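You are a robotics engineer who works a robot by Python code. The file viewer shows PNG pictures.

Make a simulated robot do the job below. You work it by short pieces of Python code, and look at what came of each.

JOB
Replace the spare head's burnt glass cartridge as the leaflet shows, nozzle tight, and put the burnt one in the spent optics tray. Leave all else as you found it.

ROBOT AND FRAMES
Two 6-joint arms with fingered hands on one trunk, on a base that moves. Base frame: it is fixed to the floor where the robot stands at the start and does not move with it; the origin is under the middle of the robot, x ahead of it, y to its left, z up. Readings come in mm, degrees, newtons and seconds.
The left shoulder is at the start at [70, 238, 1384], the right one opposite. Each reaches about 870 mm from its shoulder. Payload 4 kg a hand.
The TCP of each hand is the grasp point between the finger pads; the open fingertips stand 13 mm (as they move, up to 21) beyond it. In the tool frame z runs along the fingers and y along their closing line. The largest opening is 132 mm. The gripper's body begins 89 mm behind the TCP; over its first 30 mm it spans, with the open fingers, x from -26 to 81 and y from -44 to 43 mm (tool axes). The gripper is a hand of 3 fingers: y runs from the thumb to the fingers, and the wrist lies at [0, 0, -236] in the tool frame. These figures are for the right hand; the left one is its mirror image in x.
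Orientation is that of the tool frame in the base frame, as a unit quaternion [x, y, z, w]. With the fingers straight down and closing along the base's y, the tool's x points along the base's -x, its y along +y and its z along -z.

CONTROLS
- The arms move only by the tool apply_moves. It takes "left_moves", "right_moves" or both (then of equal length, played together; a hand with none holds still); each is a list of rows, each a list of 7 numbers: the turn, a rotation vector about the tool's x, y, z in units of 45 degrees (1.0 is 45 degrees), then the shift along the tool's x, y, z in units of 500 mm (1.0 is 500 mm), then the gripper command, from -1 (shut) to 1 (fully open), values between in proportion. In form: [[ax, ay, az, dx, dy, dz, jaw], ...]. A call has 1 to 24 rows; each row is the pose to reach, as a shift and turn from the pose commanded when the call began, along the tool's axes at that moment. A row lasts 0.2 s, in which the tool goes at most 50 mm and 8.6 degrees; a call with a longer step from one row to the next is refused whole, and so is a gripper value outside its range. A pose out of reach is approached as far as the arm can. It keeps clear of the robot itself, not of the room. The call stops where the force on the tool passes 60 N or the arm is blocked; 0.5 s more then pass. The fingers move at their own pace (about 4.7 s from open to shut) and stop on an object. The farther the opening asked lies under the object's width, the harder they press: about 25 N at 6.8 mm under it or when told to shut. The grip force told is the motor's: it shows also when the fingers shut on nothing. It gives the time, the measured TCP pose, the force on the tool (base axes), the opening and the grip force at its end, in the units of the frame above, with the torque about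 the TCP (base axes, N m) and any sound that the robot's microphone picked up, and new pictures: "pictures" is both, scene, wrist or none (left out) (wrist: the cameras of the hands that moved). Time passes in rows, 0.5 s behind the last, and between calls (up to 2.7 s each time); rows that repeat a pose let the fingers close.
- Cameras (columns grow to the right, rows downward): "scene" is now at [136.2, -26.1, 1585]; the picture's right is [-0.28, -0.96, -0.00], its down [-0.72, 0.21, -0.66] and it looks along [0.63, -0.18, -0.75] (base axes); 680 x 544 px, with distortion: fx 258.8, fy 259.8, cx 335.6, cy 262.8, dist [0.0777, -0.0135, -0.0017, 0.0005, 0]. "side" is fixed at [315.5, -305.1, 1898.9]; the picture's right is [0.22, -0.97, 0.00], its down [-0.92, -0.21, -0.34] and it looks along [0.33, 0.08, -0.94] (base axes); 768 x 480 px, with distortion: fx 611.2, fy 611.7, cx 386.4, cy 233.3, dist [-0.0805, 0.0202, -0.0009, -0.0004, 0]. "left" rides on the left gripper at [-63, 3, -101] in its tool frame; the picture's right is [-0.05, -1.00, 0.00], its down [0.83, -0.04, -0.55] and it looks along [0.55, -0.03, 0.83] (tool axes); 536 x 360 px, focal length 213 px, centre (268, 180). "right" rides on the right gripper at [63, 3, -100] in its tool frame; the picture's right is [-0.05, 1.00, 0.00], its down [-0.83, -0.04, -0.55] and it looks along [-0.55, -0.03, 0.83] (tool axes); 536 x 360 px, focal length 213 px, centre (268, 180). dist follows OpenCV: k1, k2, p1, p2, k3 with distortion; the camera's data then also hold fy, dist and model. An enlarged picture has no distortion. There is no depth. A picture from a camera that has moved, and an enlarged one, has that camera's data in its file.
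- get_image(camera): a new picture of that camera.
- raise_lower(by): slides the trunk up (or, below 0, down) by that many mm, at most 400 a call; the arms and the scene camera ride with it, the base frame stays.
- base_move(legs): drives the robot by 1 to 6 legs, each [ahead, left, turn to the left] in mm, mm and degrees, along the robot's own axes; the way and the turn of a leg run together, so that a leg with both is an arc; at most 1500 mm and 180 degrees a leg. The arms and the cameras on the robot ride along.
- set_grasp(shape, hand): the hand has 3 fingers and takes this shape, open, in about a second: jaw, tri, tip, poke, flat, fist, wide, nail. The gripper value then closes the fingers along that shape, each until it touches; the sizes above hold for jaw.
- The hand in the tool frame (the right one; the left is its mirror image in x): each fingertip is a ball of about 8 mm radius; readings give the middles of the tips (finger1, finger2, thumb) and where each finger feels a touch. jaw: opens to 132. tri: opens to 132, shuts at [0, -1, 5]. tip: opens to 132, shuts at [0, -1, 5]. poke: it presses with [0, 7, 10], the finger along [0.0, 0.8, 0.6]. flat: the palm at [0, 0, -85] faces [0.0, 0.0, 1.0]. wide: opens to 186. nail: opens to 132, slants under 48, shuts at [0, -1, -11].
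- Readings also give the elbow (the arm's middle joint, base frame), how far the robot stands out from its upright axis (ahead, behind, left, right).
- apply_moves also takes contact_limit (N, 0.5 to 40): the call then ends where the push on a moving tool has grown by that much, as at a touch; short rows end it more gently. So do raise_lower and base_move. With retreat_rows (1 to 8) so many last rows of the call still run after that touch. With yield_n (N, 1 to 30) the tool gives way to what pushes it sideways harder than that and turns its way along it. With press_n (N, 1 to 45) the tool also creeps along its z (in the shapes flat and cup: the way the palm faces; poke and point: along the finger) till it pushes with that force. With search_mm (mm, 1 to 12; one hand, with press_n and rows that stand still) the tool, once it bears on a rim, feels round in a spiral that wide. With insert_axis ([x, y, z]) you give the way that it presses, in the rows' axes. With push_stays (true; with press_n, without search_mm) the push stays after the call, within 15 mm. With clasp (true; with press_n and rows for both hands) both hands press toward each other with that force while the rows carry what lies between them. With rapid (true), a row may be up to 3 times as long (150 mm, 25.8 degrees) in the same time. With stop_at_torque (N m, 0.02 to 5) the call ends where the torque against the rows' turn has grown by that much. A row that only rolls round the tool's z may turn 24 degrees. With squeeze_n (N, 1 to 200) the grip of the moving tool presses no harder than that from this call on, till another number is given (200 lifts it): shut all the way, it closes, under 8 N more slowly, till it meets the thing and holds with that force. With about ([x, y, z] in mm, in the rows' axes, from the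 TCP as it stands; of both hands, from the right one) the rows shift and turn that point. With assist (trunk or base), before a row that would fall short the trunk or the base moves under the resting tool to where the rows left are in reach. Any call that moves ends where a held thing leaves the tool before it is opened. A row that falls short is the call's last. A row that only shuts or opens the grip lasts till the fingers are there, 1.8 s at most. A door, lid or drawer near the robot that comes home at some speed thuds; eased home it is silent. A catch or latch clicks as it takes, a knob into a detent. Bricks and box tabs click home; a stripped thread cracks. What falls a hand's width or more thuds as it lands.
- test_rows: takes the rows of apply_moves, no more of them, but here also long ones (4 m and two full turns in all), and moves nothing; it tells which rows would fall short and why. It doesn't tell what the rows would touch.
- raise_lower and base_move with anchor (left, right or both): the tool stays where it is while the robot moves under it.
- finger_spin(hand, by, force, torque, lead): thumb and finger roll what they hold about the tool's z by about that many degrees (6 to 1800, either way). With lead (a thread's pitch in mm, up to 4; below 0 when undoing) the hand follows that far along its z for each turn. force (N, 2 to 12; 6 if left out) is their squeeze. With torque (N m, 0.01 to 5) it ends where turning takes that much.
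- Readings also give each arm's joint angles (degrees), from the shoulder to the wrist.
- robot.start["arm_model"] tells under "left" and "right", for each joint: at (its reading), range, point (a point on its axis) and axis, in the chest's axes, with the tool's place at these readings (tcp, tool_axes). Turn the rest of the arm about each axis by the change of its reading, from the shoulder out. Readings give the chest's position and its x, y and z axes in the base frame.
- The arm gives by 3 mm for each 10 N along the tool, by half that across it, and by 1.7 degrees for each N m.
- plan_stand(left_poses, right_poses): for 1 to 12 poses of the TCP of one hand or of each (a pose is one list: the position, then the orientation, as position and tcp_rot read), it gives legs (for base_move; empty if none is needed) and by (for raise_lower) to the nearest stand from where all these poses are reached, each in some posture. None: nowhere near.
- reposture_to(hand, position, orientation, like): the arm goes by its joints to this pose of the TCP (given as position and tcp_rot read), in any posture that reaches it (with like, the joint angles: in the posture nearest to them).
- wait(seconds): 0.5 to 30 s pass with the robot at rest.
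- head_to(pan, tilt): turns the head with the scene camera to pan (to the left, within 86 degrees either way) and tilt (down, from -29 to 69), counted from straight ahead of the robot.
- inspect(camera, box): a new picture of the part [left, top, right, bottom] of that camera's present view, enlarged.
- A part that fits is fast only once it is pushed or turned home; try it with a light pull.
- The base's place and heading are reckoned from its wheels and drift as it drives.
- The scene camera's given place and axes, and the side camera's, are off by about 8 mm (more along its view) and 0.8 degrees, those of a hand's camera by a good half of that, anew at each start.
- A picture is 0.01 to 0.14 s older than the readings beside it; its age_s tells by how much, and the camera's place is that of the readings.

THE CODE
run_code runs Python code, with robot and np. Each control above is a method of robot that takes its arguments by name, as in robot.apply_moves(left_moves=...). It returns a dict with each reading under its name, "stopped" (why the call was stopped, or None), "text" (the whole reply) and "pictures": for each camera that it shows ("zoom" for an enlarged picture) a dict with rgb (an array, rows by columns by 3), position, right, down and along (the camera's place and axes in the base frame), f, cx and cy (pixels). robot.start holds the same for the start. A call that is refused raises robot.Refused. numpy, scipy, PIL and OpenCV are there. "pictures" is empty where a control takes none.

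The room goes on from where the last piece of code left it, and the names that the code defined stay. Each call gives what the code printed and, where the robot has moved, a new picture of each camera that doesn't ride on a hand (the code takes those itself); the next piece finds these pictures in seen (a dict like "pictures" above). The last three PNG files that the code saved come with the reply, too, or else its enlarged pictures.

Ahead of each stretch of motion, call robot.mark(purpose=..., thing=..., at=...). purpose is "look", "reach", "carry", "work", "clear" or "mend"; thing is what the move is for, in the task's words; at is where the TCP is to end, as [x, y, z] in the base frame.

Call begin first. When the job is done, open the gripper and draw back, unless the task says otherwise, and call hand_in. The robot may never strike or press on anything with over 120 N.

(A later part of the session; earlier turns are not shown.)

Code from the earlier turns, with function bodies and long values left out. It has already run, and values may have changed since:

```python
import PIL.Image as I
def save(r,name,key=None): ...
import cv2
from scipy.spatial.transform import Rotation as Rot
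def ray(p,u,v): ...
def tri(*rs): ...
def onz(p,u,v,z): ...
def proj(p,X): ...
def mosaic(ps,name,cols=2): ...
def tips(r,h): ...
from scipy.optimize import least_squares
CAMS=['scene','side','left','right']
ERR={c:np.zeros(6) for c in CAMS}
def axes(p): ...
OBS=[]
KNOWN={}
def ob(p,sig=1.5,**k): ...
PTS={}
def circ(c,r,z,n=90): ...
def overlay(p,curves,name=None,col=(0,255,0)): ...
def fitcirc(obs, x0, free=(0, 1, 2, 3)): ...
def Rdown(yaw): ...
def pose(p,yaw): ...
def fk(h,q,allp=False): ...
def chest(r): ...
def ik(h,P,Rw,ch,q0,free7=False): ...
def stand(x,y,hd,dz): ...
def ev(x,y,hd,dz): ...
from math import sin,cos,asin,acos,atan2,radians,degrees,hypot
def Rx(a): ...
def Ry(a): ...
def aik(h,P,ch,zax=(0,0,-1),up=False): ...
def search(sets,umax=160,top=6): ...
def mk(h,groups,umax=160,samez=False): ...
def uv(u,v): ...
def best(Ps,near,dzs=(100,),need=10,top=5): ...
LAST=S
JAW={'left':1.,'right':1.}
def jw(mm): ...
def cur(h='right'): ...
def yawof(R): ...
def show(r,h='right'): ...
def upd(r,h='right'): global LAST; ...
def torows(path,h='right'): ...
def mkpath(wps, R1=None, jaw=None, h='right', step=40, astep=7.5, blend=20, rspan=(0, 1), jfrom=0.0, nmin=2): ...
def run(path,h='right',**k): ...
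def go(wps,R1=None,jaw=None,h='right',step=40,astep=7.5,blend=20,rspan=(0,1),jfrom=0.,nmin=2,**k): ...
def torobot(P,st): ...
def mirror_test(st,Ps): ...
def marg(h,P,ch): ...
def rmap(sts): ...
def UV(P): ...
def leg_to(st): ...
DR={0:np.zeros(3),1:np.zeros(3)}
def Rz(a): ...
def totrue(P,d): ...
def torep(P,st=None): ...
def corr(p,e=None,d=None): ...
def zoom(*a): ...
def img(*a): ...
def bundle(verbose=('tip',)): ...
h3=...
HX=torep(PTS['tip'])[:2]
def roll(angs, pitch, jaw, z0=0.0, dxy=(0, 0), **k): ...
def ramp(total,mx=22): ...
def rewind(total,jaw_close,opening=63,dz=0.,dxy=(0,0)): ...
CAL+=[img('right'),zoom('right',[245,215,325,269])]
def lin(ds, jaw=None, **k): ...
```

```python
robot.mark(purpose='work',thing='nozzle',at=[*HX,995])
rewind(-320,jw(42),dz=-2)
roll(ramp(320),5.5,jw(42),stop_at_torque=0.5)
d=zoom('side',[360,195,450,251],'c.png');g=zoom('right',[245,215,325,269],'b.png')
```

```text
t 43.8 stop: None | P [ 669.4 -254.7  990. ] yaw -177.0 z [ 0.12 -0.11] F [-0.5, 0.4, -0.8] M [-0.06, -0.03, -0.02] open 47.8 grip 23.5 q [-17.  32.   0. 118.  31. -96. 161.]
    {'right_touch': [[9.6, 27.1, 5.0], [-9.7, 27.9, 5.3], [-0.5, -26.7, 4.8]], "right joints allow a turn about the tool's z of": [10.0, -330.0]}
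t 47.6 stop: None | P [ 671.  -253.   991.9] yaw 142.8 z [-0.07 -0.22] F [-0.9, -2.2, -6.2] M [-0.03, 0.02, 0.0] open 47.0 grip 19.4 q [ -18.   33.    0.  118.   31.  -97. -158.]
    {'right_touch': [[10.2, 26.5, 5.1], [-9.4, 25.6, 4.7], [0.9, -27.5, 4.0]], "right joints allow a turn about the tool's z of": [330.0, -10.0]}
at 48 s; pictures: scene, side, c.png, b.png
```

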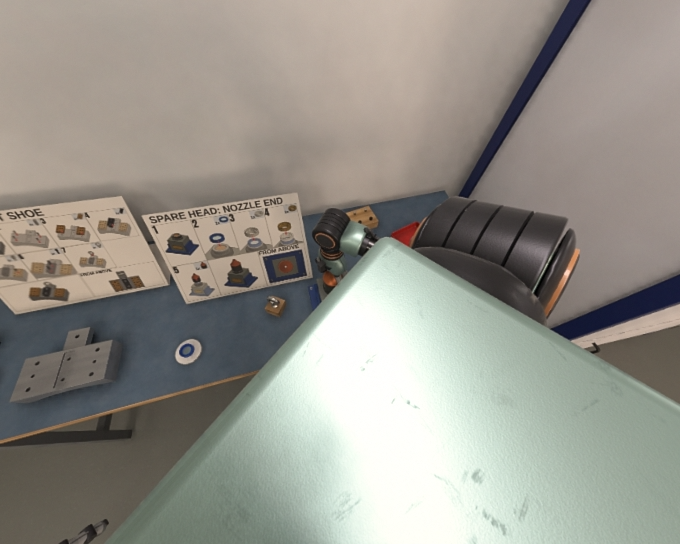

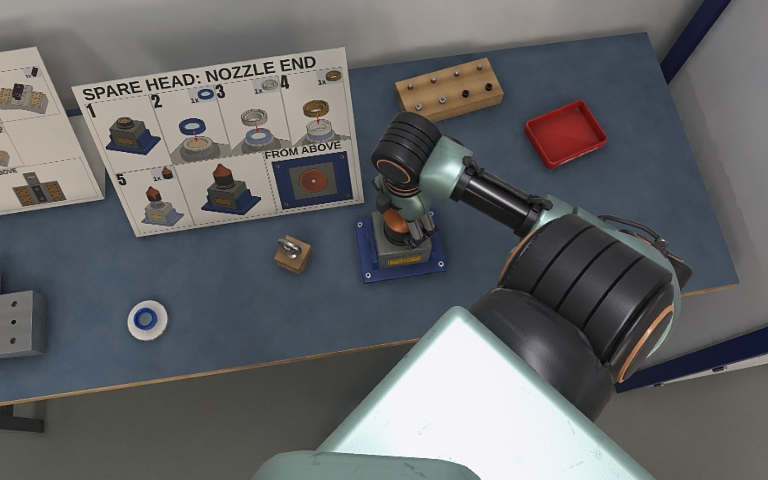

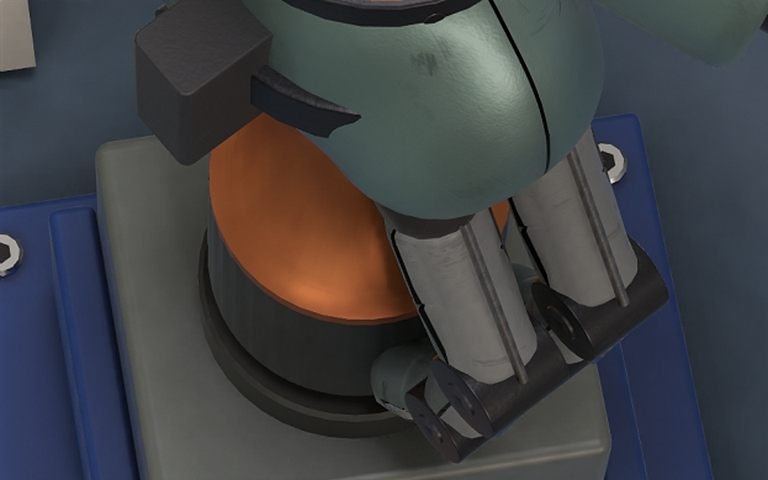

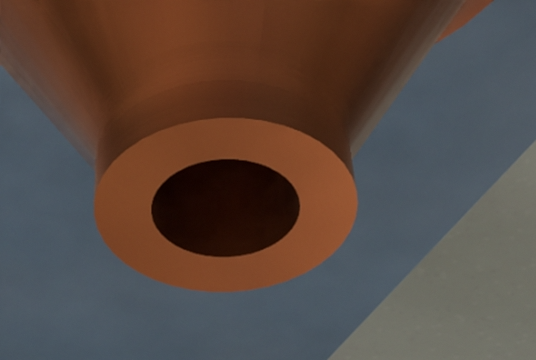

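```python
TOT=960;DS=[d]
for i in range(2):
    robot.mark(purpose='work',thing='nozzle',at=[*HX,995])
    rewind(-320,jw(42),dz=-3.4)
    roll(ramp(320),5.5,jw(42),stop_at_torque=0.5);TOT+=320
    DS.append(zoom('side',[360,195,450,251],'c.png'))
    if LAST['stopped'] or LAST['right_contact_force'][2]>-4: break
print(TOT);g=zoom('right',[245,215,325,269],'b.png')
```

```text
t 53.9 stop: None | P [ 669.5 -254.4  991.4] yaw -177.0 z [ 0.12 -0.34] F [-0.2, 1.3, 0.2] M [-0.01, -0.03, 0.05] open 47.0 grip 21.8 q [-18.  32.   0. 118.  31. -97. 161.]
    {'right_touch': [[8.9, 27.4, 5.3], [-8.9, 27.8, 5.0], [-0.3, -25.5, 4.5]], "right joints allow a turn about the tool's z of": [10.0, -330.0]}
t 57.8 stop: None | P [ 669.7 -253.8  997. ] yaw 142.9 z [-0.04 -0.11] F [0.0, -0.3, -1.6] M [0.04, -0.04, 0.01] open 47.1 grip 19.7 q [ -18.   33.    0.  119.   32.  -97. -158.]
    {'right_touch': [[9.0, 27.3, 4.2], [-9.2, 25.8, 5.0], [0.2, -26.4, 3.3]], "right joints allow a turn about the tool's z of": [330.0, -10.0]}
1280
at 58 s; pictures: scene, side, c.png, b.png
```

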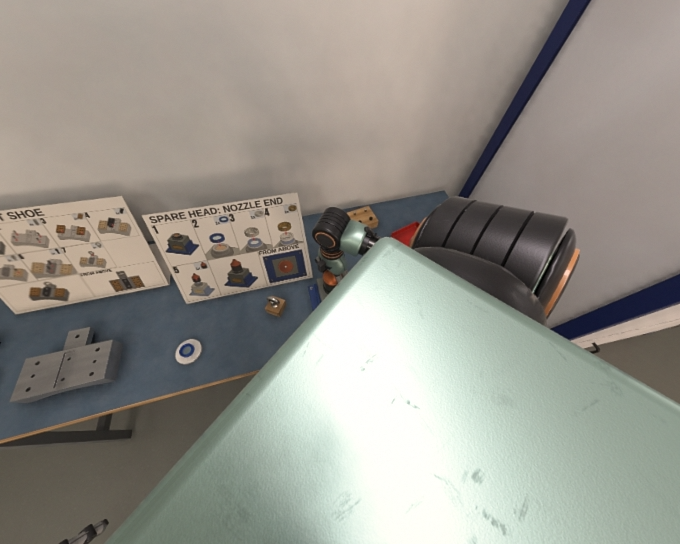

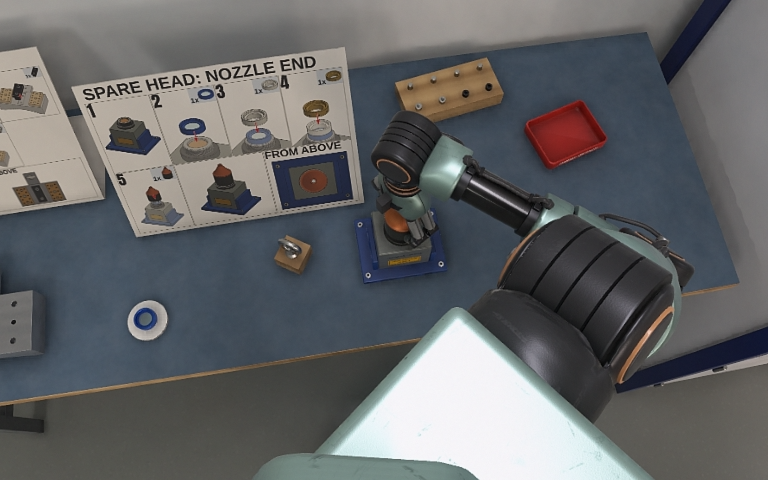

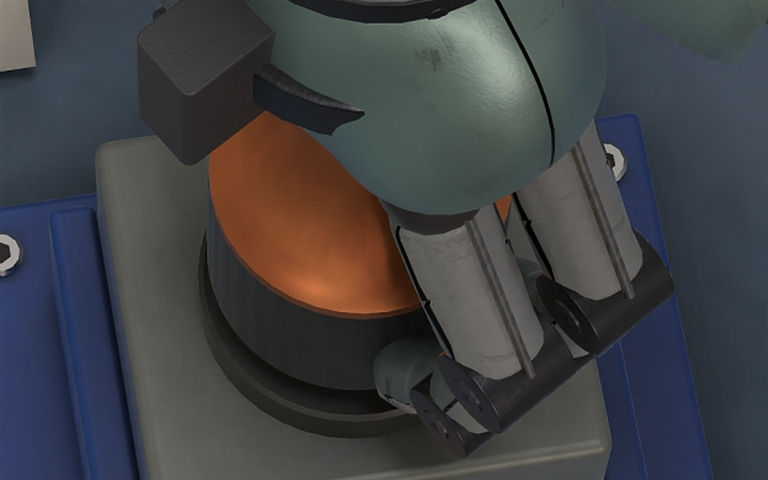

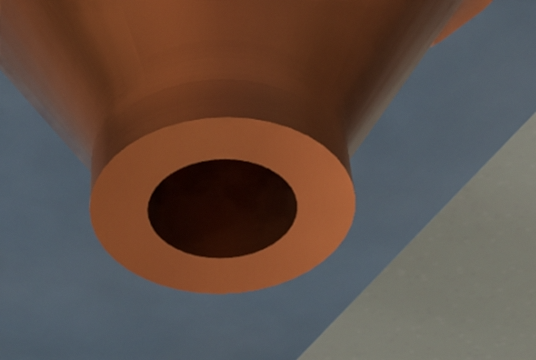

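```python
NZ_REF=g
robot.mark(purpose='carry',thing='nozzle',at=[*HX,1048])
lin([[0,0,z] for z in (1,3,6,10,15,20,25,30,35,40,45,49,52)],contact_limit=5)
d6=zoom('side',[360,195,450,251],'c.png');h6=zoom('right',[180,0,380,134],'b.png');s6=zoom('scene',[305,255,365,303],'a.png')
```

```text
t 60.8 stop: None | P [ 669.7 -253.6 1048.9] yaw 142.8 z [ 0.18 -0.18] F [-0.2, 0.6, -2.2] M [-0.01, 0.0, 0.03] open 47.1 grip 19.1 q [ -16.   42.    0.  126.   41. -101. -149.]
    {'right_touch': [[8.5, 27.3, 4.7], [-9.2, 25.8, 5.6], [-0.6, -26.4, 3.5]], "right joints allow a turn about the tool's z of": [320.0, -20.0]}
at 61 s; pictures: scene, side, c.png, b.png, a.png
```

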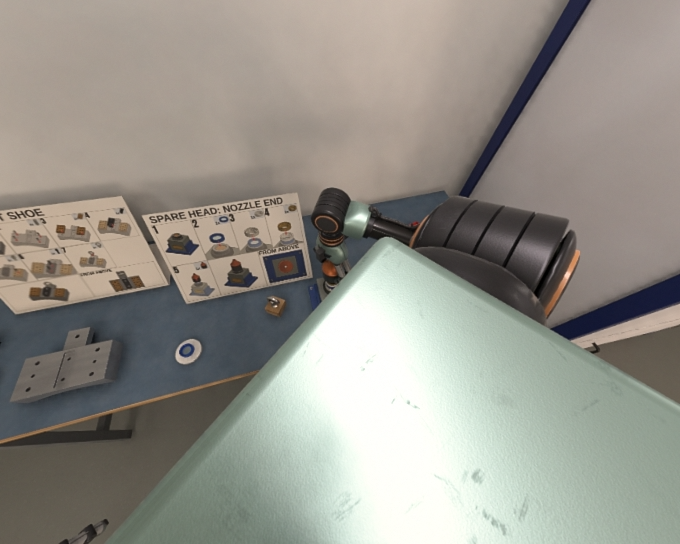

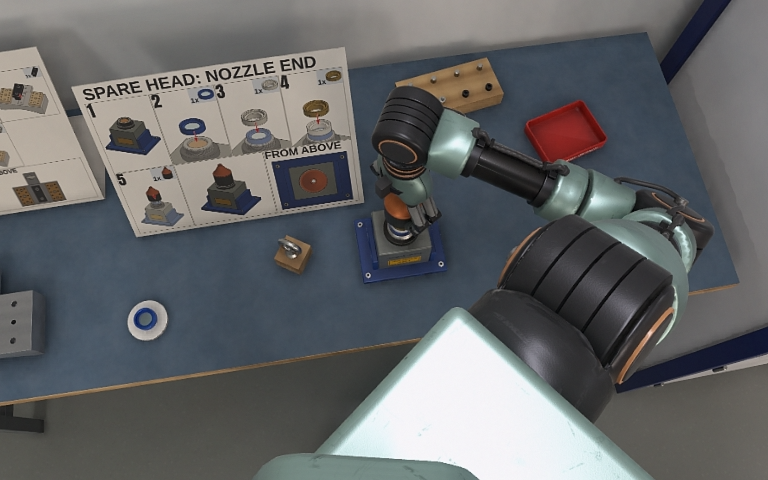

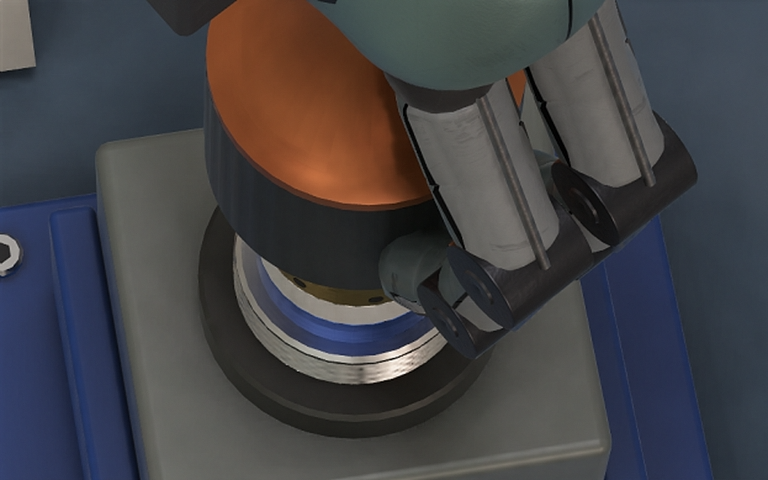

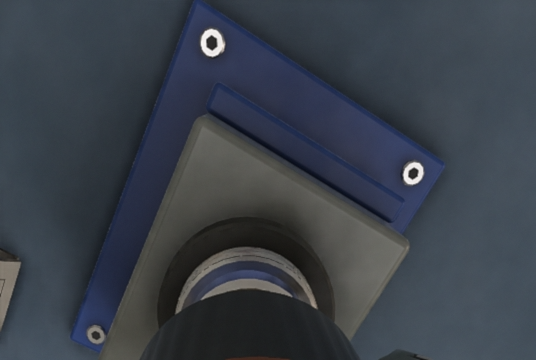

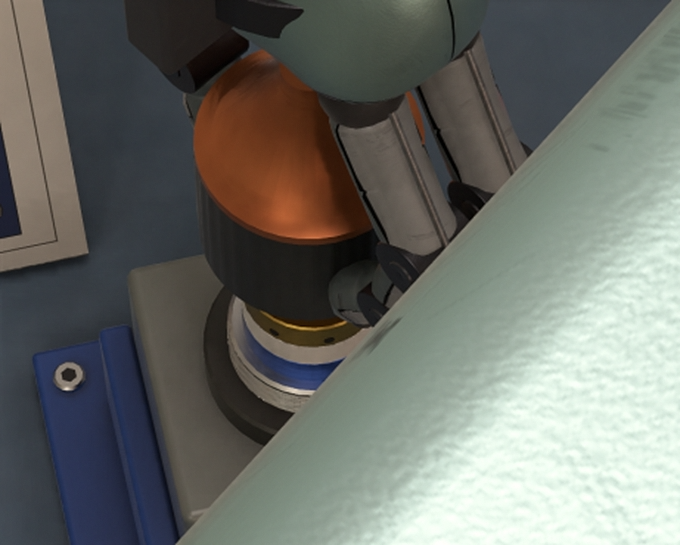

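```python
HT=PTS['tip'][:2]
for n,r_,o in [('brass top',19,[(s6,[(305,329)])]),('white top',19,[(s6,[(305,347)])]),('white top',19,[(d6,[(352,306)])]),('blue top',19,[(s6,[(305,365)])]),('blue top',19,[(d6,[(352,324)])]),('blue bot',19,[(s6,[(300,389)])]),('blue bot',19,[(d6,[(350,343)])]),('cap bot',27.3,[(d6,[(350,291)])])]:
    print(n,fitcirc(o,[*HT,r_,990],(3,))[0][3])
NP=torep([*uv(412,-552),0])[:2];print(NP)
pth=mkpath([[*(HX+.85*(NP-HX)),1046],[*NP,1000],[*NP,897]],step=28,blend=35)
print(len(pth),robot.test_rows(right_moves=torows(pth))['text'])
ch=chest(LAST)
for P,R,j in pth: print(P.round(),ik('right',P,R,ch,LAST['right_joint angles'],True)[0].round())
```

```text
brass top 1000.1505345632285
white top 989.8968644331175
white top 991.0258200804799
blue top 979.403621369885
blue top 981.3293869797791
blue bot 964.7494442872477
blue bot 970.8320768588695
cap bot 1021.1007319677742
[ 595.78 -355.46]
11 every row is in reach
right fingertips at the last pose, as now bent (base frame): [[586.0, -388.0, 891.0], [567.0, -373.0, 891.0], [615.0, -330.0, 892.0]]
[ 663. -262. 1049.] [ -18.   44.    0.  127.   42.  -99. -148.]
[ 651. -280. 1048.] [ -24.   49.    0.  130.   44.  -95. -144.]
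[ 635. -301. 1047.] [ -32.   58.    0.  134.   46.  -87. -137.]
[ 619. -323. 1045.] [ -41.   69.    0.  138.   47.  -76. -128.]
[ 605. -342. 1034.] [ -48.   72.    0.  139.   43.  -71. -124.]
[ 599. -351. 1010.] [ -47.   59.    0.  136.   37.  -76. -134.]
[ 596. -355.  983.] [ -45.   47.    0.  132.   32.  -78. -143.]
[ 596. -355.  956.] [ -43.   39.    0.  127.   28.  -78. -150.]
[ 596. -355.  929.] [ -42.   33.    0.  122.   25.  -77. -156.]
[ 596. -355.  908.] [ -40.   29.    0.  118.   23.  -76. -159.]
[ 596. -355.  897.] [ -39.   27.    0.  116.   22.  -75. -161.]
at 61 s; pictures: scene, side
```

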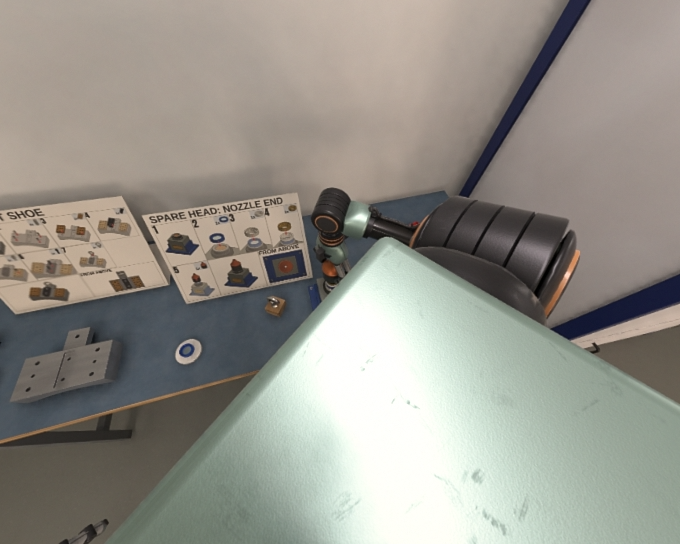

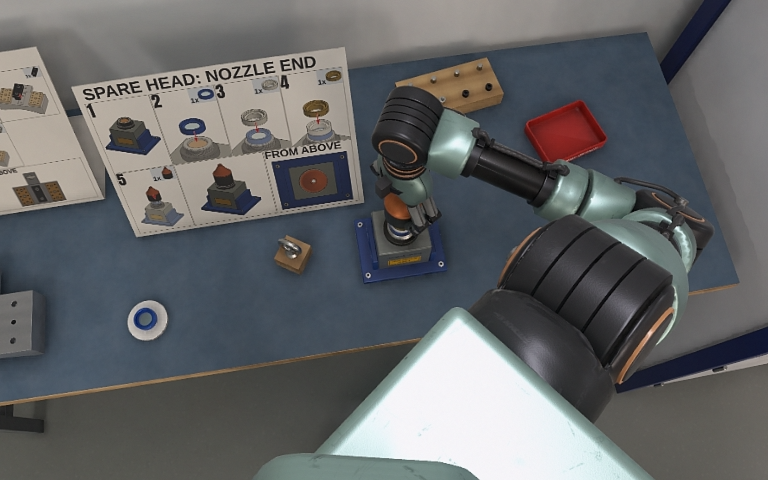

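```python
pth=mkpath([[*(HX+.6*(NP-HX)),1043],[*NP,990],[*NP,895]],Rdown(55),step=28,blend=35,rspan=(0,.9))
t=robot.test_rows(right_moves=torows(pth));print(len(pth),t['text'])
if 'fall short' not in t['text']:
    robot.mark(purpose='carry',thing='nozzle',at=[*NP,887])
    run(pth)
    if not LAST['stopped']:
        lin([[0,0,-z] for z in (2,4,5.5,7,8,9,10,11,12,13,14)],contact_limit=2.5)
    h7=img('right','a.png');d7=zoom('side',[360,195,450,251],'c.png');s7=zoom('scene',[305,255,365,303],'b.png')
```

```text
15 every row is in reach
right fingertips at the last pose, as now bent (base frame): [[562.0, -347.0, 889.0], [577.0, -328.0, 889.0], [622.0, -374.0, 890.0]]
t 64.2 stop: None | P [ 594.8 -356.4  894. ] yaw 55.3 z [ 0.05 -0.1 ] F [-0.9, 0.0, -2.4] M [0.0, 0.02, -0.01] open 47.2 grip 19.2 q [-40.  27.   0. 116.  21. -74. -74.]
    {'right_touch': [[8.8, 27.3, 5.0], [-9.4, 27.3, 5.3], [-0.4, -25.9, 3.9]], "right joints allow a turn about the tool's z of": [240.0, -90.0]}
t 66.4 stop: stopped in row 8 (right hand): the force on the tool changed by as much as was asked; the commanded pose now lies on the row's line, as far along as the tool got | P [ 595.6 -356.9  886.1] yaw 55.3 z [0. 0.] F [0.1, -0.3, -1.5] M [0.01, 0.04, -0.01] open 46.8 grip 18.7 q [-39.  26.   0. 114.  20. -73. -75.]
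    {'right_touch': [[9.2, 26.8, 4.6], [-9.0, 27.3, 5.1], [-0.3, -26.3, 3.5]], "right joints allow a turn about the tool's z of": [240.0, -90.0], 'stopped in row 8 (right hand)': "the force on the tool changed by as much as was asked; the commanded pose now lies on the row's line, as far along as the tool got"}
at 66 s; pictures: scene, side, a.png, c.png, b.png
```

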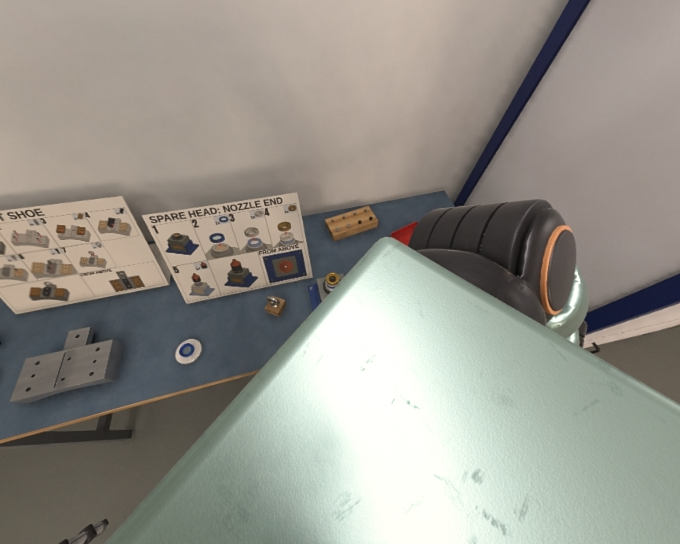

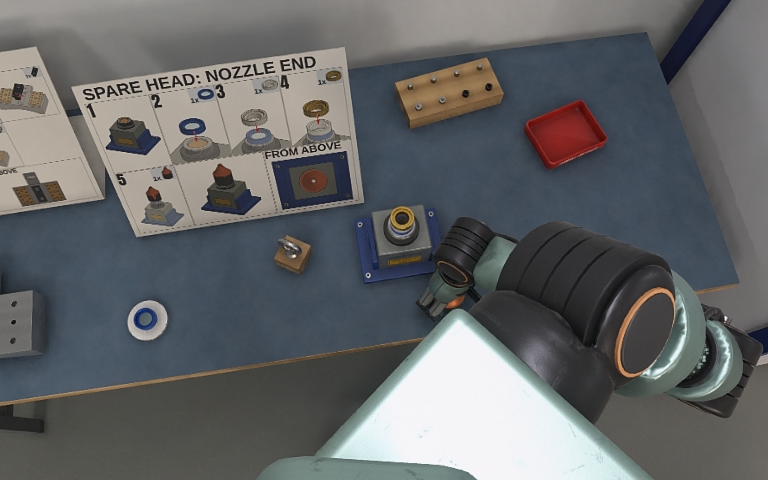

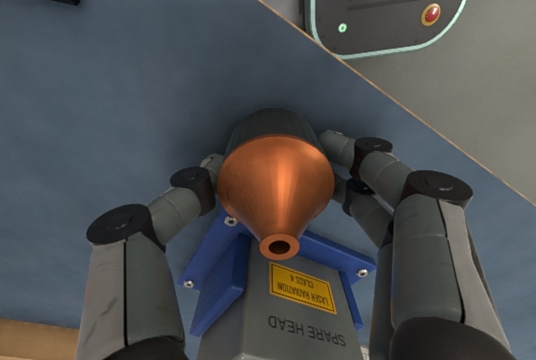

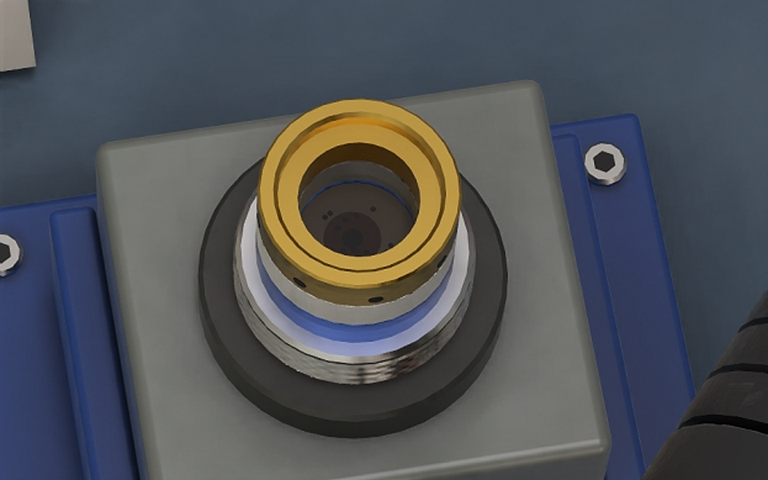

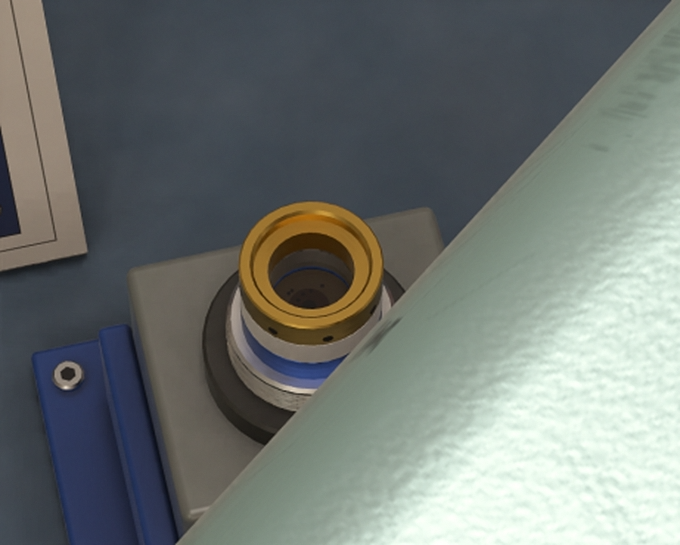

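```python
h8=zoom('right',[170,180,380,321],'a.png')
def crops(items,name,half=12,sc=8,cols=6):
    T_=[]
    for p,uv_ in items:
        a=cv2.getRectSubPix(p['rgb'],(2*half+1,2*half+1),(float(uv_[0]),float(uv_[1])));a=cv2.resize(a,None,fx=sc,fy=sc,interpolation=cv2.INTER_CUBIC)
        c=a.shape[0]//2;cv2.circle(a,(c,c),2,(0,255,0),-1);T_.append({'rgb':a})
    mosaic(T_,name,cols)
def screw(p,n):
    q=corr(p);c=proj(q,PTS[n])[0];rad=np.linalg.norm(proj(q,circ(PTS[n],5,PTS[n][2]))-c,axis=1).max()
    g=p['rgb'][...,0].astype(float);yy,xx=np.mgrid[:g.shape[0],:g.shape[1]]
    m=((xx-c[0])**2+(yy-c[1])**2<(rad*1.5+2)**2);th=(g[m].max()+np.percentile(g[m],20))/2
    hull=cv2.convexHull(np.c_[xx[m&(g>th)],yy[m&(g>th)]].astype(np.int32));M=cv2.moments(hull);c=np.array([M['m10'],M['m01']])/M['m00']
    for _ in range(3):
        m=((xx-c[0])**2+(yy-c[1])**2<(rad*.6)**2);w=np.clip(th-g,0,None)*m
        if w.sum()>0: c=np.array([(w*xx).sum(),(w*yy).sum()])/w.sum()
    return c
items=[]
for k,p in enumerate([CAL[0],CAL[2],CAL[4],CAL[6],h6,h8]):
    for n in ('bl','br','fl','fr'):
        c=proj(corr(p),PTS[n])[0]
        if 4<c[0]<530 and 4<c[1]<356:
            try: s=screw(p,n);items.append((p,s,n));print(len(items)-1,k,n,c,s)
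            except Exception as e: pass
crops([i[:2] for i in items],'b.png',half=14,sc=6)
print('brass top',fitcirc([(d7,[(259,194),(360,99),(460,194),(360,290)]),(s7,[(240,265),(311,202),(383,265),(311,329)])],[*HT,19,1000]))
print('boss top',fitcirc([(d7,[(241,248),(468,250),(352,356),(275,328)])],[*HT,22,970],(2,3)))
print('boss outer',fitcirc([(d7,[(235,252),(475,254),(352,363),(268,333)])],[*HT,22,970],(2,3)))
print('collar top',fitcirc([(d7,[(200,275),(507,277),(352,421),(245,381)])],[*HT,29,960],(2,3)))
```

```text
0 0 bl [216.39  30.59] [215.74  30.87]
1 0 br [352.49  86.51] [352.47  85.53]
2 0 fl [197.63 134.15] [197.91 134.63]
3 0 fr [308.32 169.12] [305.05 168.43]
4 1 bl [204.06 144.79] [204.79 144.91]
5 1 br [255.43  12.6 ] [254.03  11.31]
6 1 fl [279.7  178.52] [276.5  176.65]
7 1 fr [348.9   74.09] [349.33  71.16]
8 2 bl [188.71  90.95] [188.97  90.79]
9 2 br [321.69  27.23] [321.81  28.04]
10 2 fl [234.79 170.67] [237.14 168.24]
11 2 fr [344.3  130.35] [342.18 130.88]
12 3 bl [204.84 143.46] [205.67 144.49]
13 3 br [255.2   11.72] [254.86  12.37]
14 3 fl [280.02 176.77] [277.55 174.72]
15 3 fr [348.5   72.52] [349.03  71.34]
16 4 bl [ 94.53 334.62] [ 95.53 334.99]
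17 4 br [208.36  43.43] [211.34  42.43]
18 4 fr [409.03 173.25] [412.86 173.02]
19 5 bl [333.77 351.05] [325.24 348.83]
20 5 br [ 46.91 268.67] [ 47.17 269.6 ]
21 5 fl [488.99 240.17] [491.18 242.05]
22 5 fr [154.56 107.79] [155.55 107.01]
brass top (array([ 667.51, -250.62,   18.85,  996.51]), array([ 0.23,  0.23, -0.56,  0.21, -0.5 ,  0.06,  0.3 ,  0.02]))
boss top (array([ 666.19, -250.36,   21.66,  970.36]), array([ 0.  , -0.06, -0.23,  0.29]))
boss outer (array([ 666.19, -250.36,   22.94,  969.69]), array([-0.15,  0.02, -0.35,  0.48]))
collar top (array([ 666.19, -250.36,   29.68,  956.2 ]), array([-0.22,  0.14, -0.14,  0.21]))
at 66 s; pictures: a.png, b.png
```

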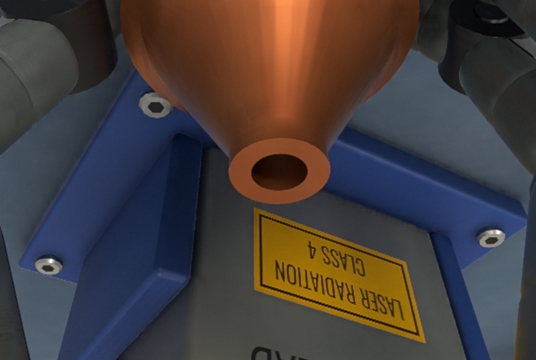

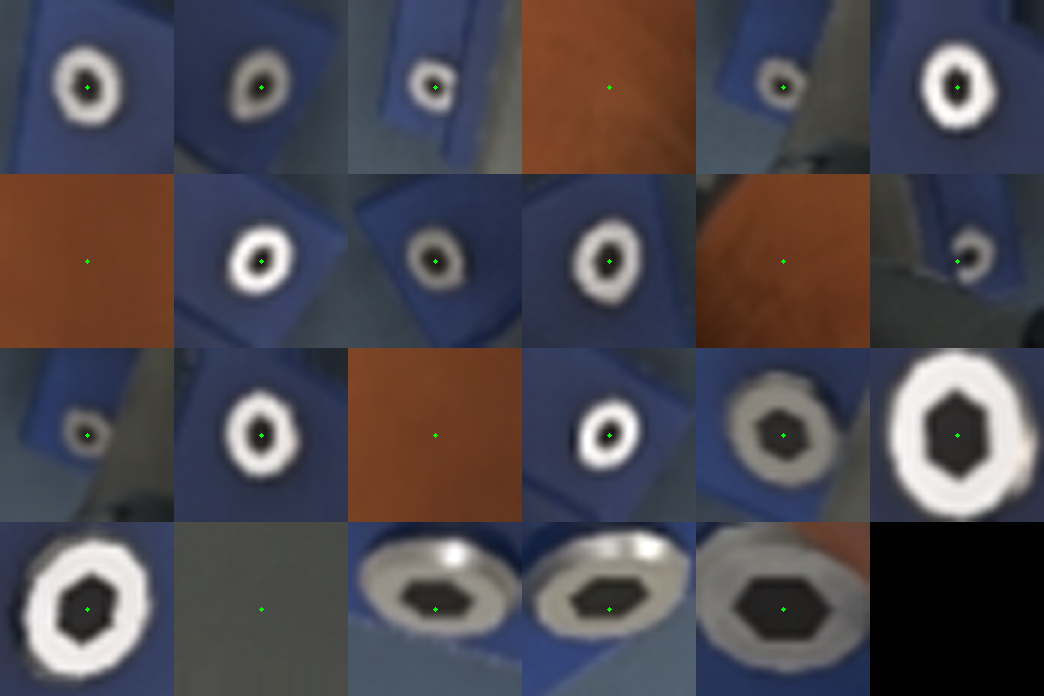

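```python
for i in (0,1,2,4,5,7,8,9,12,13,15): ob(items[i][0],.3,**{items[i][2]:items[i][1]})
for i in (16,17,18,22): ob(items[i][0],.6,**{items[i][2]:items[i][1]})
ob(h8,.6,br=(47.3,267.8),fl=(491,240))
PN_={}
def gkey(p): return (p['cam'],)+tuple(np.round(p['position'],1))
def corr(p,e=None,d=None,n=None):
    e=ERR[p['cam']] if e is None else e
    if '_A' not in p: p['_A']=axes(p)
    A_=p['_A'];q=dict(p)
    pos=np.array(p['position'])+A_@e[:3]
    B=A_@Rot.from_rotvec(np.radians(e[3:])).as_matrix()
    if p['cam']!='side':
        n=PN_.get(gkey(p)) if n is None else n
        if n is not None:
            N=Rot.from_rotvec(np.radians(n[3:])).as_matrix();c=pos+B[:,2]*(118 if p['cam']!='scene' else 0)
            pos=c+N@(pos-c)+n[:3];B=N@B
        d=DR[p.get('st',0)] if d is None else d
        pos=totrue(pos,d);B=Rz(radians(d[2]))@B
    q['position']=pos;q['right'],q['down'],q['along']=B.T
    return q
def bundle(verbose=('tip',)):
    names=sorted({o[1] for o in OBS});sts=sorted(k for k in DR if k);gs=sorted({gkey(o[0]) for o in OBS if o[0]['cam'] in('right','scene')})
    x0=[ERR[c] for c in CAMS]+[DR[k] for k in sts];o0=24+3*len(sts);o1=o0+3*len(names)
    for n in names:
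        if n in PTS: x0.append(PTS[n])
        elif n in KNOWN: x0.append(KNOWN[n][0])
        else: x0.append(tri(*[ray(corr(o[0]),*o[2]) for o in OBS if o[1]==n])[0])
    x0=np.concatenate(x0+[PN_.get(g,np.zeros(6)) for g in gs])
    sg={'scene':[5,5,8,.5,.5,.5],'side':[5,5,8,.5,.5,.5],'left':[2.7,2.7,4,.28,.28,.28],'right':[2.7,2.7,4,.28,.28,.28]}
    def f(x):
        E={c:x[6*i:6*i+6] for i,c in enumerate(CAMS)};P={n:x[o0+3*i:o0+3+3*i] for i,n in enumerate(names)}
        D={0:np.zeros(3),**{k:x[24+3*i:27+3*i] for i,k in enumerate(sts)}};N={g:x[o1+6*i:o1+6*i+6] for i,g in enumerate(gs)}
        r=[];cache={}
        for p,n,uv_,s in OBS:
            if id(p) not in cache: cache[id(p)]=corr(p,E[p['cam']],D[p.get('st',0)],N.get(gkey(p)))
            r.append((proj(cache[id(p)],P[n])[0]-uv_)/s)
        for c in CAMS: r.append(E[c]/np.array(sg[c]))
        for k in sts: r.append(D[k]/[20,20,2])
        for g in gs: r.append(N[g]/[.6,.6,.6,.17,.17,.17])
        for n,K_ in KNOWN.items():
            if n in P: r.append((P[n]-totrue(K_[0],D[K_[2] if len(K_)>2 else 0]))/K_[1])
        zs=np.array([P[n][2] for n in ('bl','br','fl','fr')]);r.append((zs-zs.mean())/.1)
        m=np.mean([P[n][:2] for n in ('bl','br','fl','fr')],0)
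        for n in ('tip','brass'):
            if n in P: r.append((P[n][:2]-m)/.2)
        return np.concatenate(r)
    s=least_squares(f,x0,max_nfev=12)
    C=np.linalg.inv(s.jac.T@s.jac);sd=np.sqrt(np.diag(C))
    for i,c in enumerate(CAMS):
        ERR[c]=s.x[6*i:6*i+6];print(c,ERR[c],sd[6*i:6*i+6])
    for i,k in enumerate(sts): DR[k]=s.x[24+3*i:27+3*i];print('drift',k,DR[k],sd[24+3*i:27+3*i])
    for i,g in enumerate(gs): PN_[g]=s.x[o1+6*i:o1+6*i+6]
    for i,n in enumerate(names):
        PTS[n]=s.x[o0+3*i:o0+3+3*i]
        if n in verbose: print(n,PTS[n],sd[o0+3*i:o0+3+3*i],'rep',torep(PTS[n]))
    r=s.fun[:2*len(OBS)].reshape(-1,2)
    print('rms',np.sqrt((r**2).mean()),[(OBS[i][0]['cam'],OBS[i][1],r[i]) for i in range(len(OBS)) if np.abs(r[i]).max()>2])
ob(d7,1,brass=(359.5,194.5),br=(604.5,162));ob(s7,1,brass=(311.3,265),bl=(67.5,374))
bundle(('tip','bl','new','brass'))
for g in PN_: print(g,PN_[g])
P,R=cur();print('cam in tool',R.inv().apply(np.array(h8['position'])+axes(h8)@ERR['right'][:3]-P))
```

```text
scene [ 8.83 -4.27 -0.79 -0.16  0.82  0.55] [1.8  1.79 2.23 0.16 0.16 0.18]
side [-2.48 -0.35 -0.48  0.    0.19 -0.3 ] [1.49 1.76 2.56 0.1  0.09 0.14]
left [ 0.49 -0.68 -2.5  -0.17  0.09  0.06] [1.46 1.62 1.38 0.21 0.18 0.18]
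right [-2.24  0.1   2.44  0.03  0.05 -0.06] [0.55 0.99 1.27 0.11 0.13 0.15]
drift 1 [-2.24  4.18 -0.14] [0.97 0.9  0.18]
bl [ 686.48 -172.03  871.53] [1.03 0.92 1.71] rep [ 688.55 -176.16  871.53]
brass [ 667.03 -250.39  999.24] [0.98 0.85 1.63] rep [ 669.28 -254.56  999.24]
new [432.5  144.87 877.99] [1.33 1.48 2.  ] rep [433.8  140.13 877.99]
tip [ 667.04 -250.34 1037.35] [0.96 0.85 1.5 ] rep [ 669.3  -254.52 1037.35]
rms 0.35852467955473905 []
('right', np.float64(346.0), np.float64(-401.8), np.float64(1233.8)) [-0.13  0.16  0.    0.02 -0.04  0.1 ]
('right', np.float64(557.0), np.float64(-405.1), np.float64(986.7)) [ 0.13 -0.28 -0.17  0.   -0.02  0.2 ]
('right', np.float64(715.9), np.float64(-211.9), np.float64(1089.3)) [-0.07  0.04  0.14 -0.01 -0.01 -0.2 ]
('right', np.float64(716.9), np.float64(-293.6), np.float64(1151.5)) [ 0.22  0.21 -0.67  0.05 -0.05  0.25]
('right', np.float64(718.6), np.float64(-295.0), np.float64(1093.1)) [ 0.23 -0.05 -0.   -0.07 -0.03 -0.31]
('right', np.float64(718.6), np.float64(-294.0), np.float64(1091.3)) [-0.6   0.27  0.09  0.03  0.11 -0.5 ]
('right', np.float64(728.1), np.float64(-231.6), np.float64(1180.0)) [ 0.03 -0.26  0.1   0.01 -0.04  0.12]
('right', np.float64(731.0), np.float64(-251.5), np.float64(1089.2)) [-0.04  0.02  0.07  0.01  0.    0.12]
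('right', np.float64(731.4), np.float64(-252.4), np.float64(1090.3)) [ 0.21 -0.09  0.4   0.01 -0.06  0.25]
('scene', np.float64(136.2), np.float64(-26.1), np.float64(1585.0)) [ 0.06 -0.04  0.04 -0.01 -0.04 -0.06]
('scene', np.float64(304.4), np.float64(-305.9), np.float64(1672.9)) [ 0.   -0.    0.   -0.01  0.01  0.01]
('scene', np.float64(307.9), np.float64(-307.0), np.float64(1672.8)) [-0.01 -0.1   0.   -0.04  0.04 -0.05]
cam in tool [ 60.29   1.97 -98.63]
at 66 s; pictures: none, as the robot has not moved
```

```python
NZ_P=cur()[0].copy();NZ_Z=zoom('right',[245,215,325,269])
robot.mark(purpose='clear',thing='nozzle',at=[*NP,960])
lin([[0,0,0]],jaw=jw(66))
HX=torep(PTS['tip'])[:2]
pth=mkpath([[*NZ_P[:2],975],[*(HX+.55*(NP-HX)),1026],[*HX,1022]],Rdown(55),jaw=jw(52),jfrom=.45,step=30,blend=30)
t=robot.test_rows(right_moves=torows(pth));print(len(pth),t['text'])
if 'fall short' not in t['text']:
    robot.mark(purpose='reach',thing='white ring with the brass ring on it',at=[*HX,991])
    run(pth)
    h9=img('right','a.png');h10=zoom('right',[205,85,335,172],'b.png');d8=zoom('side',[360,175,450,251],'c.png')
```

```text
t 67.6 stop: None | P [ 595.7 -357.1  886. ] yaw 55.3 z [0.1  0.05] F [0.1, -0.2, 0.2] M [0.0, 0.01, -0.02] open 65.5 grip 0.0 q [-39.  26.   0. 114.  20. -73. -75.]
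    {'left_mean force': [0.14, -0.09, 0.03], 'right_mean force': [0.09, -0.21, -0.46], "right joints allow a turn about the tool's z of": [240.0, -90.0]}
10 every row is in reach
right fingertips at the last pose, as now bent (base frame): [[629.0, -239.0, 1015.0], [643.0, -220.0, 1015.0], [704.0, -277.0, 1016.0]]
t 70.0 stop: None | P [ 670.7 -254.4 1021. ] yaw 54.9 z [-0.31 -0.16] F [0.9, -0.3, -0.6] M [-0.04, -0.04, 0.0] open 52.6 grip 0.0 q [-17.  38.   0. 122.  36. -99. -66.]
    {"right joints allow a turn about the tool's z of": [230.0, -100.0]}
at 70 s; pictures: scene, side, a.png, b.png, c.png
```

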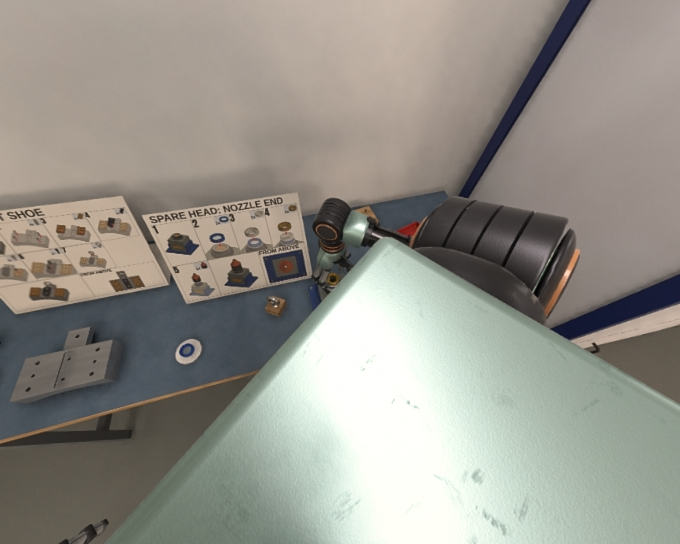

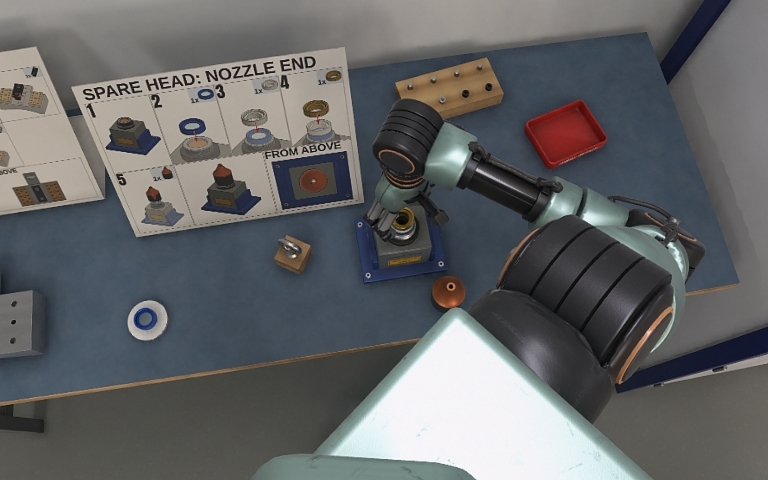

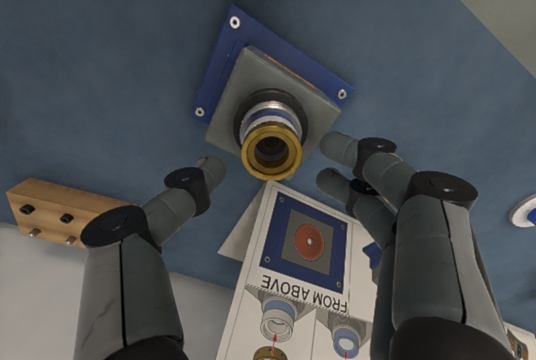

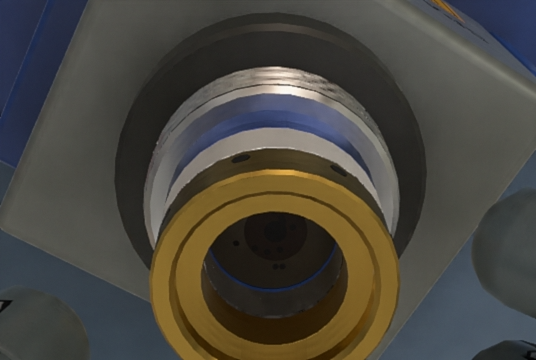

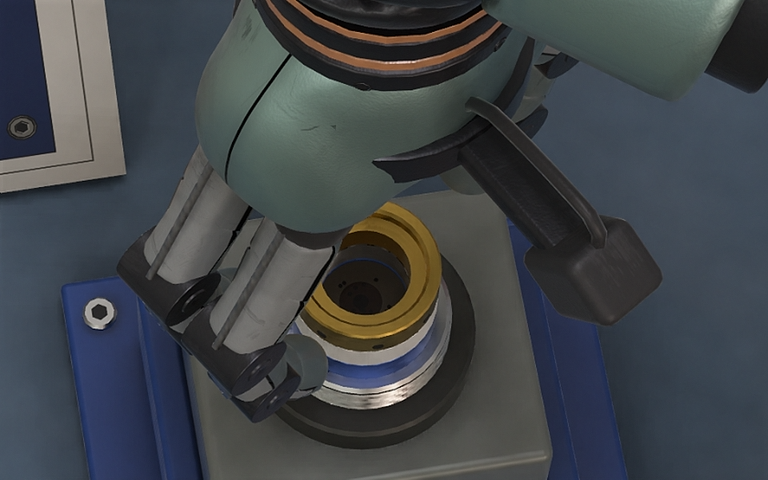

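```python
h11=zoom('right',[185,95,365,216],'a.png')
offs=[];rots=[]
for p in [h3,CAL[0],CAL[2],CAL[4],CAL[6],h6,h8,h9]:
    P,R=p['tool'];o=R.inv().apply(np.array(p['position'])-P);Q=R.inv()*Rot.from_matrix(axes(p));offs.append(o);rots.append(Q.as_quat())
    print(o,np.degrees((Rot.from_quat(rots[0]).inv()*Q).as_rotvec()),round(yawof(R)))
print(np.mean(offs,0),LAST['right_fingertips'])
for n in ('fr','br','fl'): print(n,proj(corr(h9),PTS[n]),screw(h9,n))
```

```text
[  61.76    2.17 -102.42] [0. 0. 0.] -177
[  63.7     2.48 -101.79] [-0.18 -0.19  0.19] -135
[  62.45    1.86 -102.06] [-0.2   0.02  0.02] 143
[  61.89    2.21 -100.33] [-0.33 -0.1   0.09] -177
[  63.01    2.76 -100.2 ] [-0.33 -0.03  0.31] 143
[  62.23    3.39 -102.32] [-0.33  0.    0.23] 143
[  61.6     4.28 -100.6 ] [-0.32 -0.03  0.06] 55
[ 63.2    4.78 -99.95] [-0.3  -0.04  0.22] 55
[  62.48    2.99 -101.21] [[11.0, 34.3, 5.0], [-12.0, 33.9, 5.1], [0.1, -34.8, 4.1]]
fr [[233.77  22.09]] [234.38  21.9 ]
br [[199.37 112.53]] [199.24 111.84]
fl [[341.85  94.11]] [341.62  94.33]
at 70 s; pictures: a.png
```

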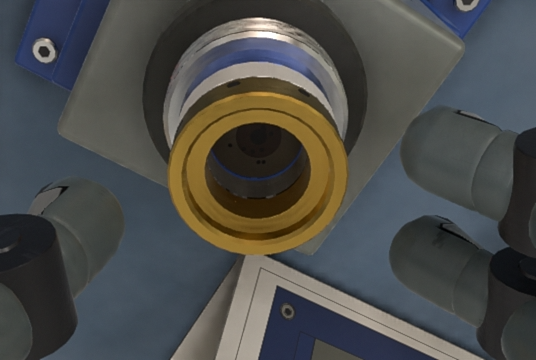

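```python
QC=Rot.from_quat(rots).mean();OC=np.array([62.7,3,-100.4])
def toolof(p):
    R=Rot.from_matrix(axes(p))*QC.inv();return np.array(p['position'])-R.apply(OC),R
def intool(p):
    q=dict(p);A_=QC.as_matrix();e=ERR['right'];q['position']=OC+A_@e[:3]
    q['right'],q['down'],q['along']=(A_@Rot.from_rotvec(np.radians(e[3:])).as_matrix()).T;return q
def ball(q,c,r=8):
    d=np.array(c)-q['position'];d/=np.linalg.norm(d);a=np.cross(d,[0,1,0.1]);a/=np.linalg.norm(a);b=np.cross(d,a)
    t=np.linspace(0,2*np.pi,60);return np.array(c)+r*(np.outer(np.cos(t),a)+np.outer(np.sin(t),b))
def draw(q,curves,name,sc=2):
    a=cv2.resize(q['rgb'],None,fx=sc,fy=sc,interpolation=cv2.INTER_CUBIC)
    for c in curves:
        for u,v in proj(q,c): cv2.circle(a,(int(round((u+.5)*sc-.5)),int(round((v+.5)*sc-.5))),1,(0,255,0),-1)
    I.fromarray(a).save(name)
def fitc(q,uvs,x0,free):
    x0=np.array(x0,float);free=list(free);rs=[ray(q,*u) for u in uvs]
    def f(v):
        x=x0.copy();x[free]=v
        return [np.linalg.norm((o+d*(x[3]-o[2])/d[2])[:2]-x[:2])-x[2] for o,d in rs]
    s=least_squares(f,x0[free],loss='soft_l1',f_scale=.1);x0[free]=s.x;return x0,float(np.std(s.fun))
P,R=toolof(h11);print('tool',P,yawof(R),R.apply([0,0,1])*57.3)
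q=intool(h11)
cs=[R.inv().apply(circ(HX,19,z)-P) for z in (970,980,990,999.3)]
draw(q,cs+[ball(q,c) for c in [(12,34,5),(-12,34,5),(0,-34.8,4.3)]],'a.png')
print(fitc(q,[(168,172),(258,91),(347,170),(258,254)],[0,0,19,22],(0,1,3)),R.inv().apply(np.r_[HX,999.3]-P))
```

```text
tool [ 668.98 -253.71 1020.61] 54.86677341268262 [ -0.31  -0.09 -57.3 ]
(array([-0.18, -0.28, 19.  , 22.06]), 0.11524854384215708) [ 0.39 -0.8  21.31]
at 70 s; pictures: a.png
```

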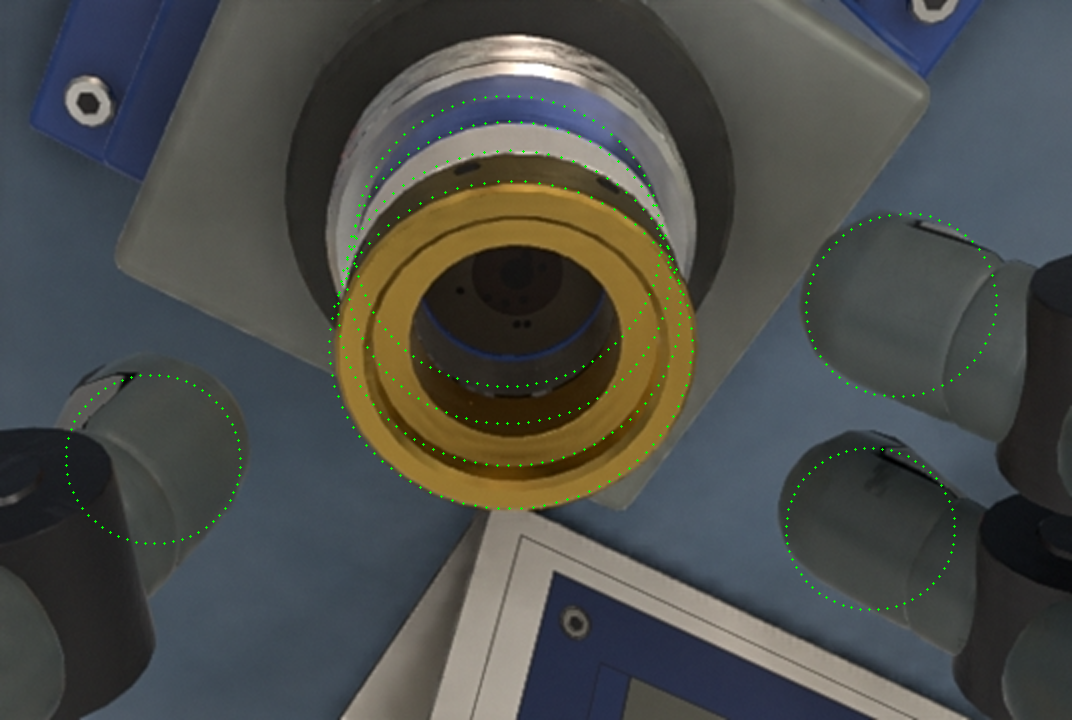

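```python
def tl(ds,jaw=None,**k):
    # ds: shifts in tool axes; jaw: one value or one per row
    js=[JAW['right'] if jaw is None else jaw]*len(ds) if np.ndim(jaw)==0 else jaw
    rows=[[0.,0.,0.,*[float(x)/500 for x in d],float(j)] for d,j in zip(ds,js)]
    r=robot.apply_moves(right_moves=rows,**k);JAW['right']=js[-1];return upd(r)
robot.mark(purpose='reach',thing='white ring with the brass ring on it',at=[*HX,990.5])
ds=[[-.2,-1.0,z] for z in (4,12,20,26,29,30.2)]
tl(ds+[ds[-1]],jaw=[jw(45)]*6+[jw(24)],squeeze_n=7)
print(LAST['right_fingertips'])
h12=zoom('right',[195,110,355,217],'a.png');d9=zoom('side',[365,200,435,244],'c.png');s9=zoom('scene',[312,266,352,298],'b.png')
print(toolof(h12)[0])
```

```text
t 72.6 stop: None | P [ 670.9 -254.3  989.1] yaw 54.9 z [-0.2  -0.11] F [0.2, -0.4, 1.3] M [0.0, 0.02, 0.01] open 32.6 grip 4.9 q [-17.  33.   0. 118.  32. -96. -70.]
    {'right_touch': [[10.3, 19.4, 4.3], [-7.7, 18.1, 5.3], [1.6, -16.9, 4.3]], "right joints allow a turn about the tool's z of": [240.0, -100.0]}
[[12.4, 25.2, 5.1], [-11.2, 23.6, 5.3], [0.2, -24.3, 3.5]]
[ 670.4  -253.63  990.59]
at 73 s; pictures: scene, side, a.png, c.png, b.png
```

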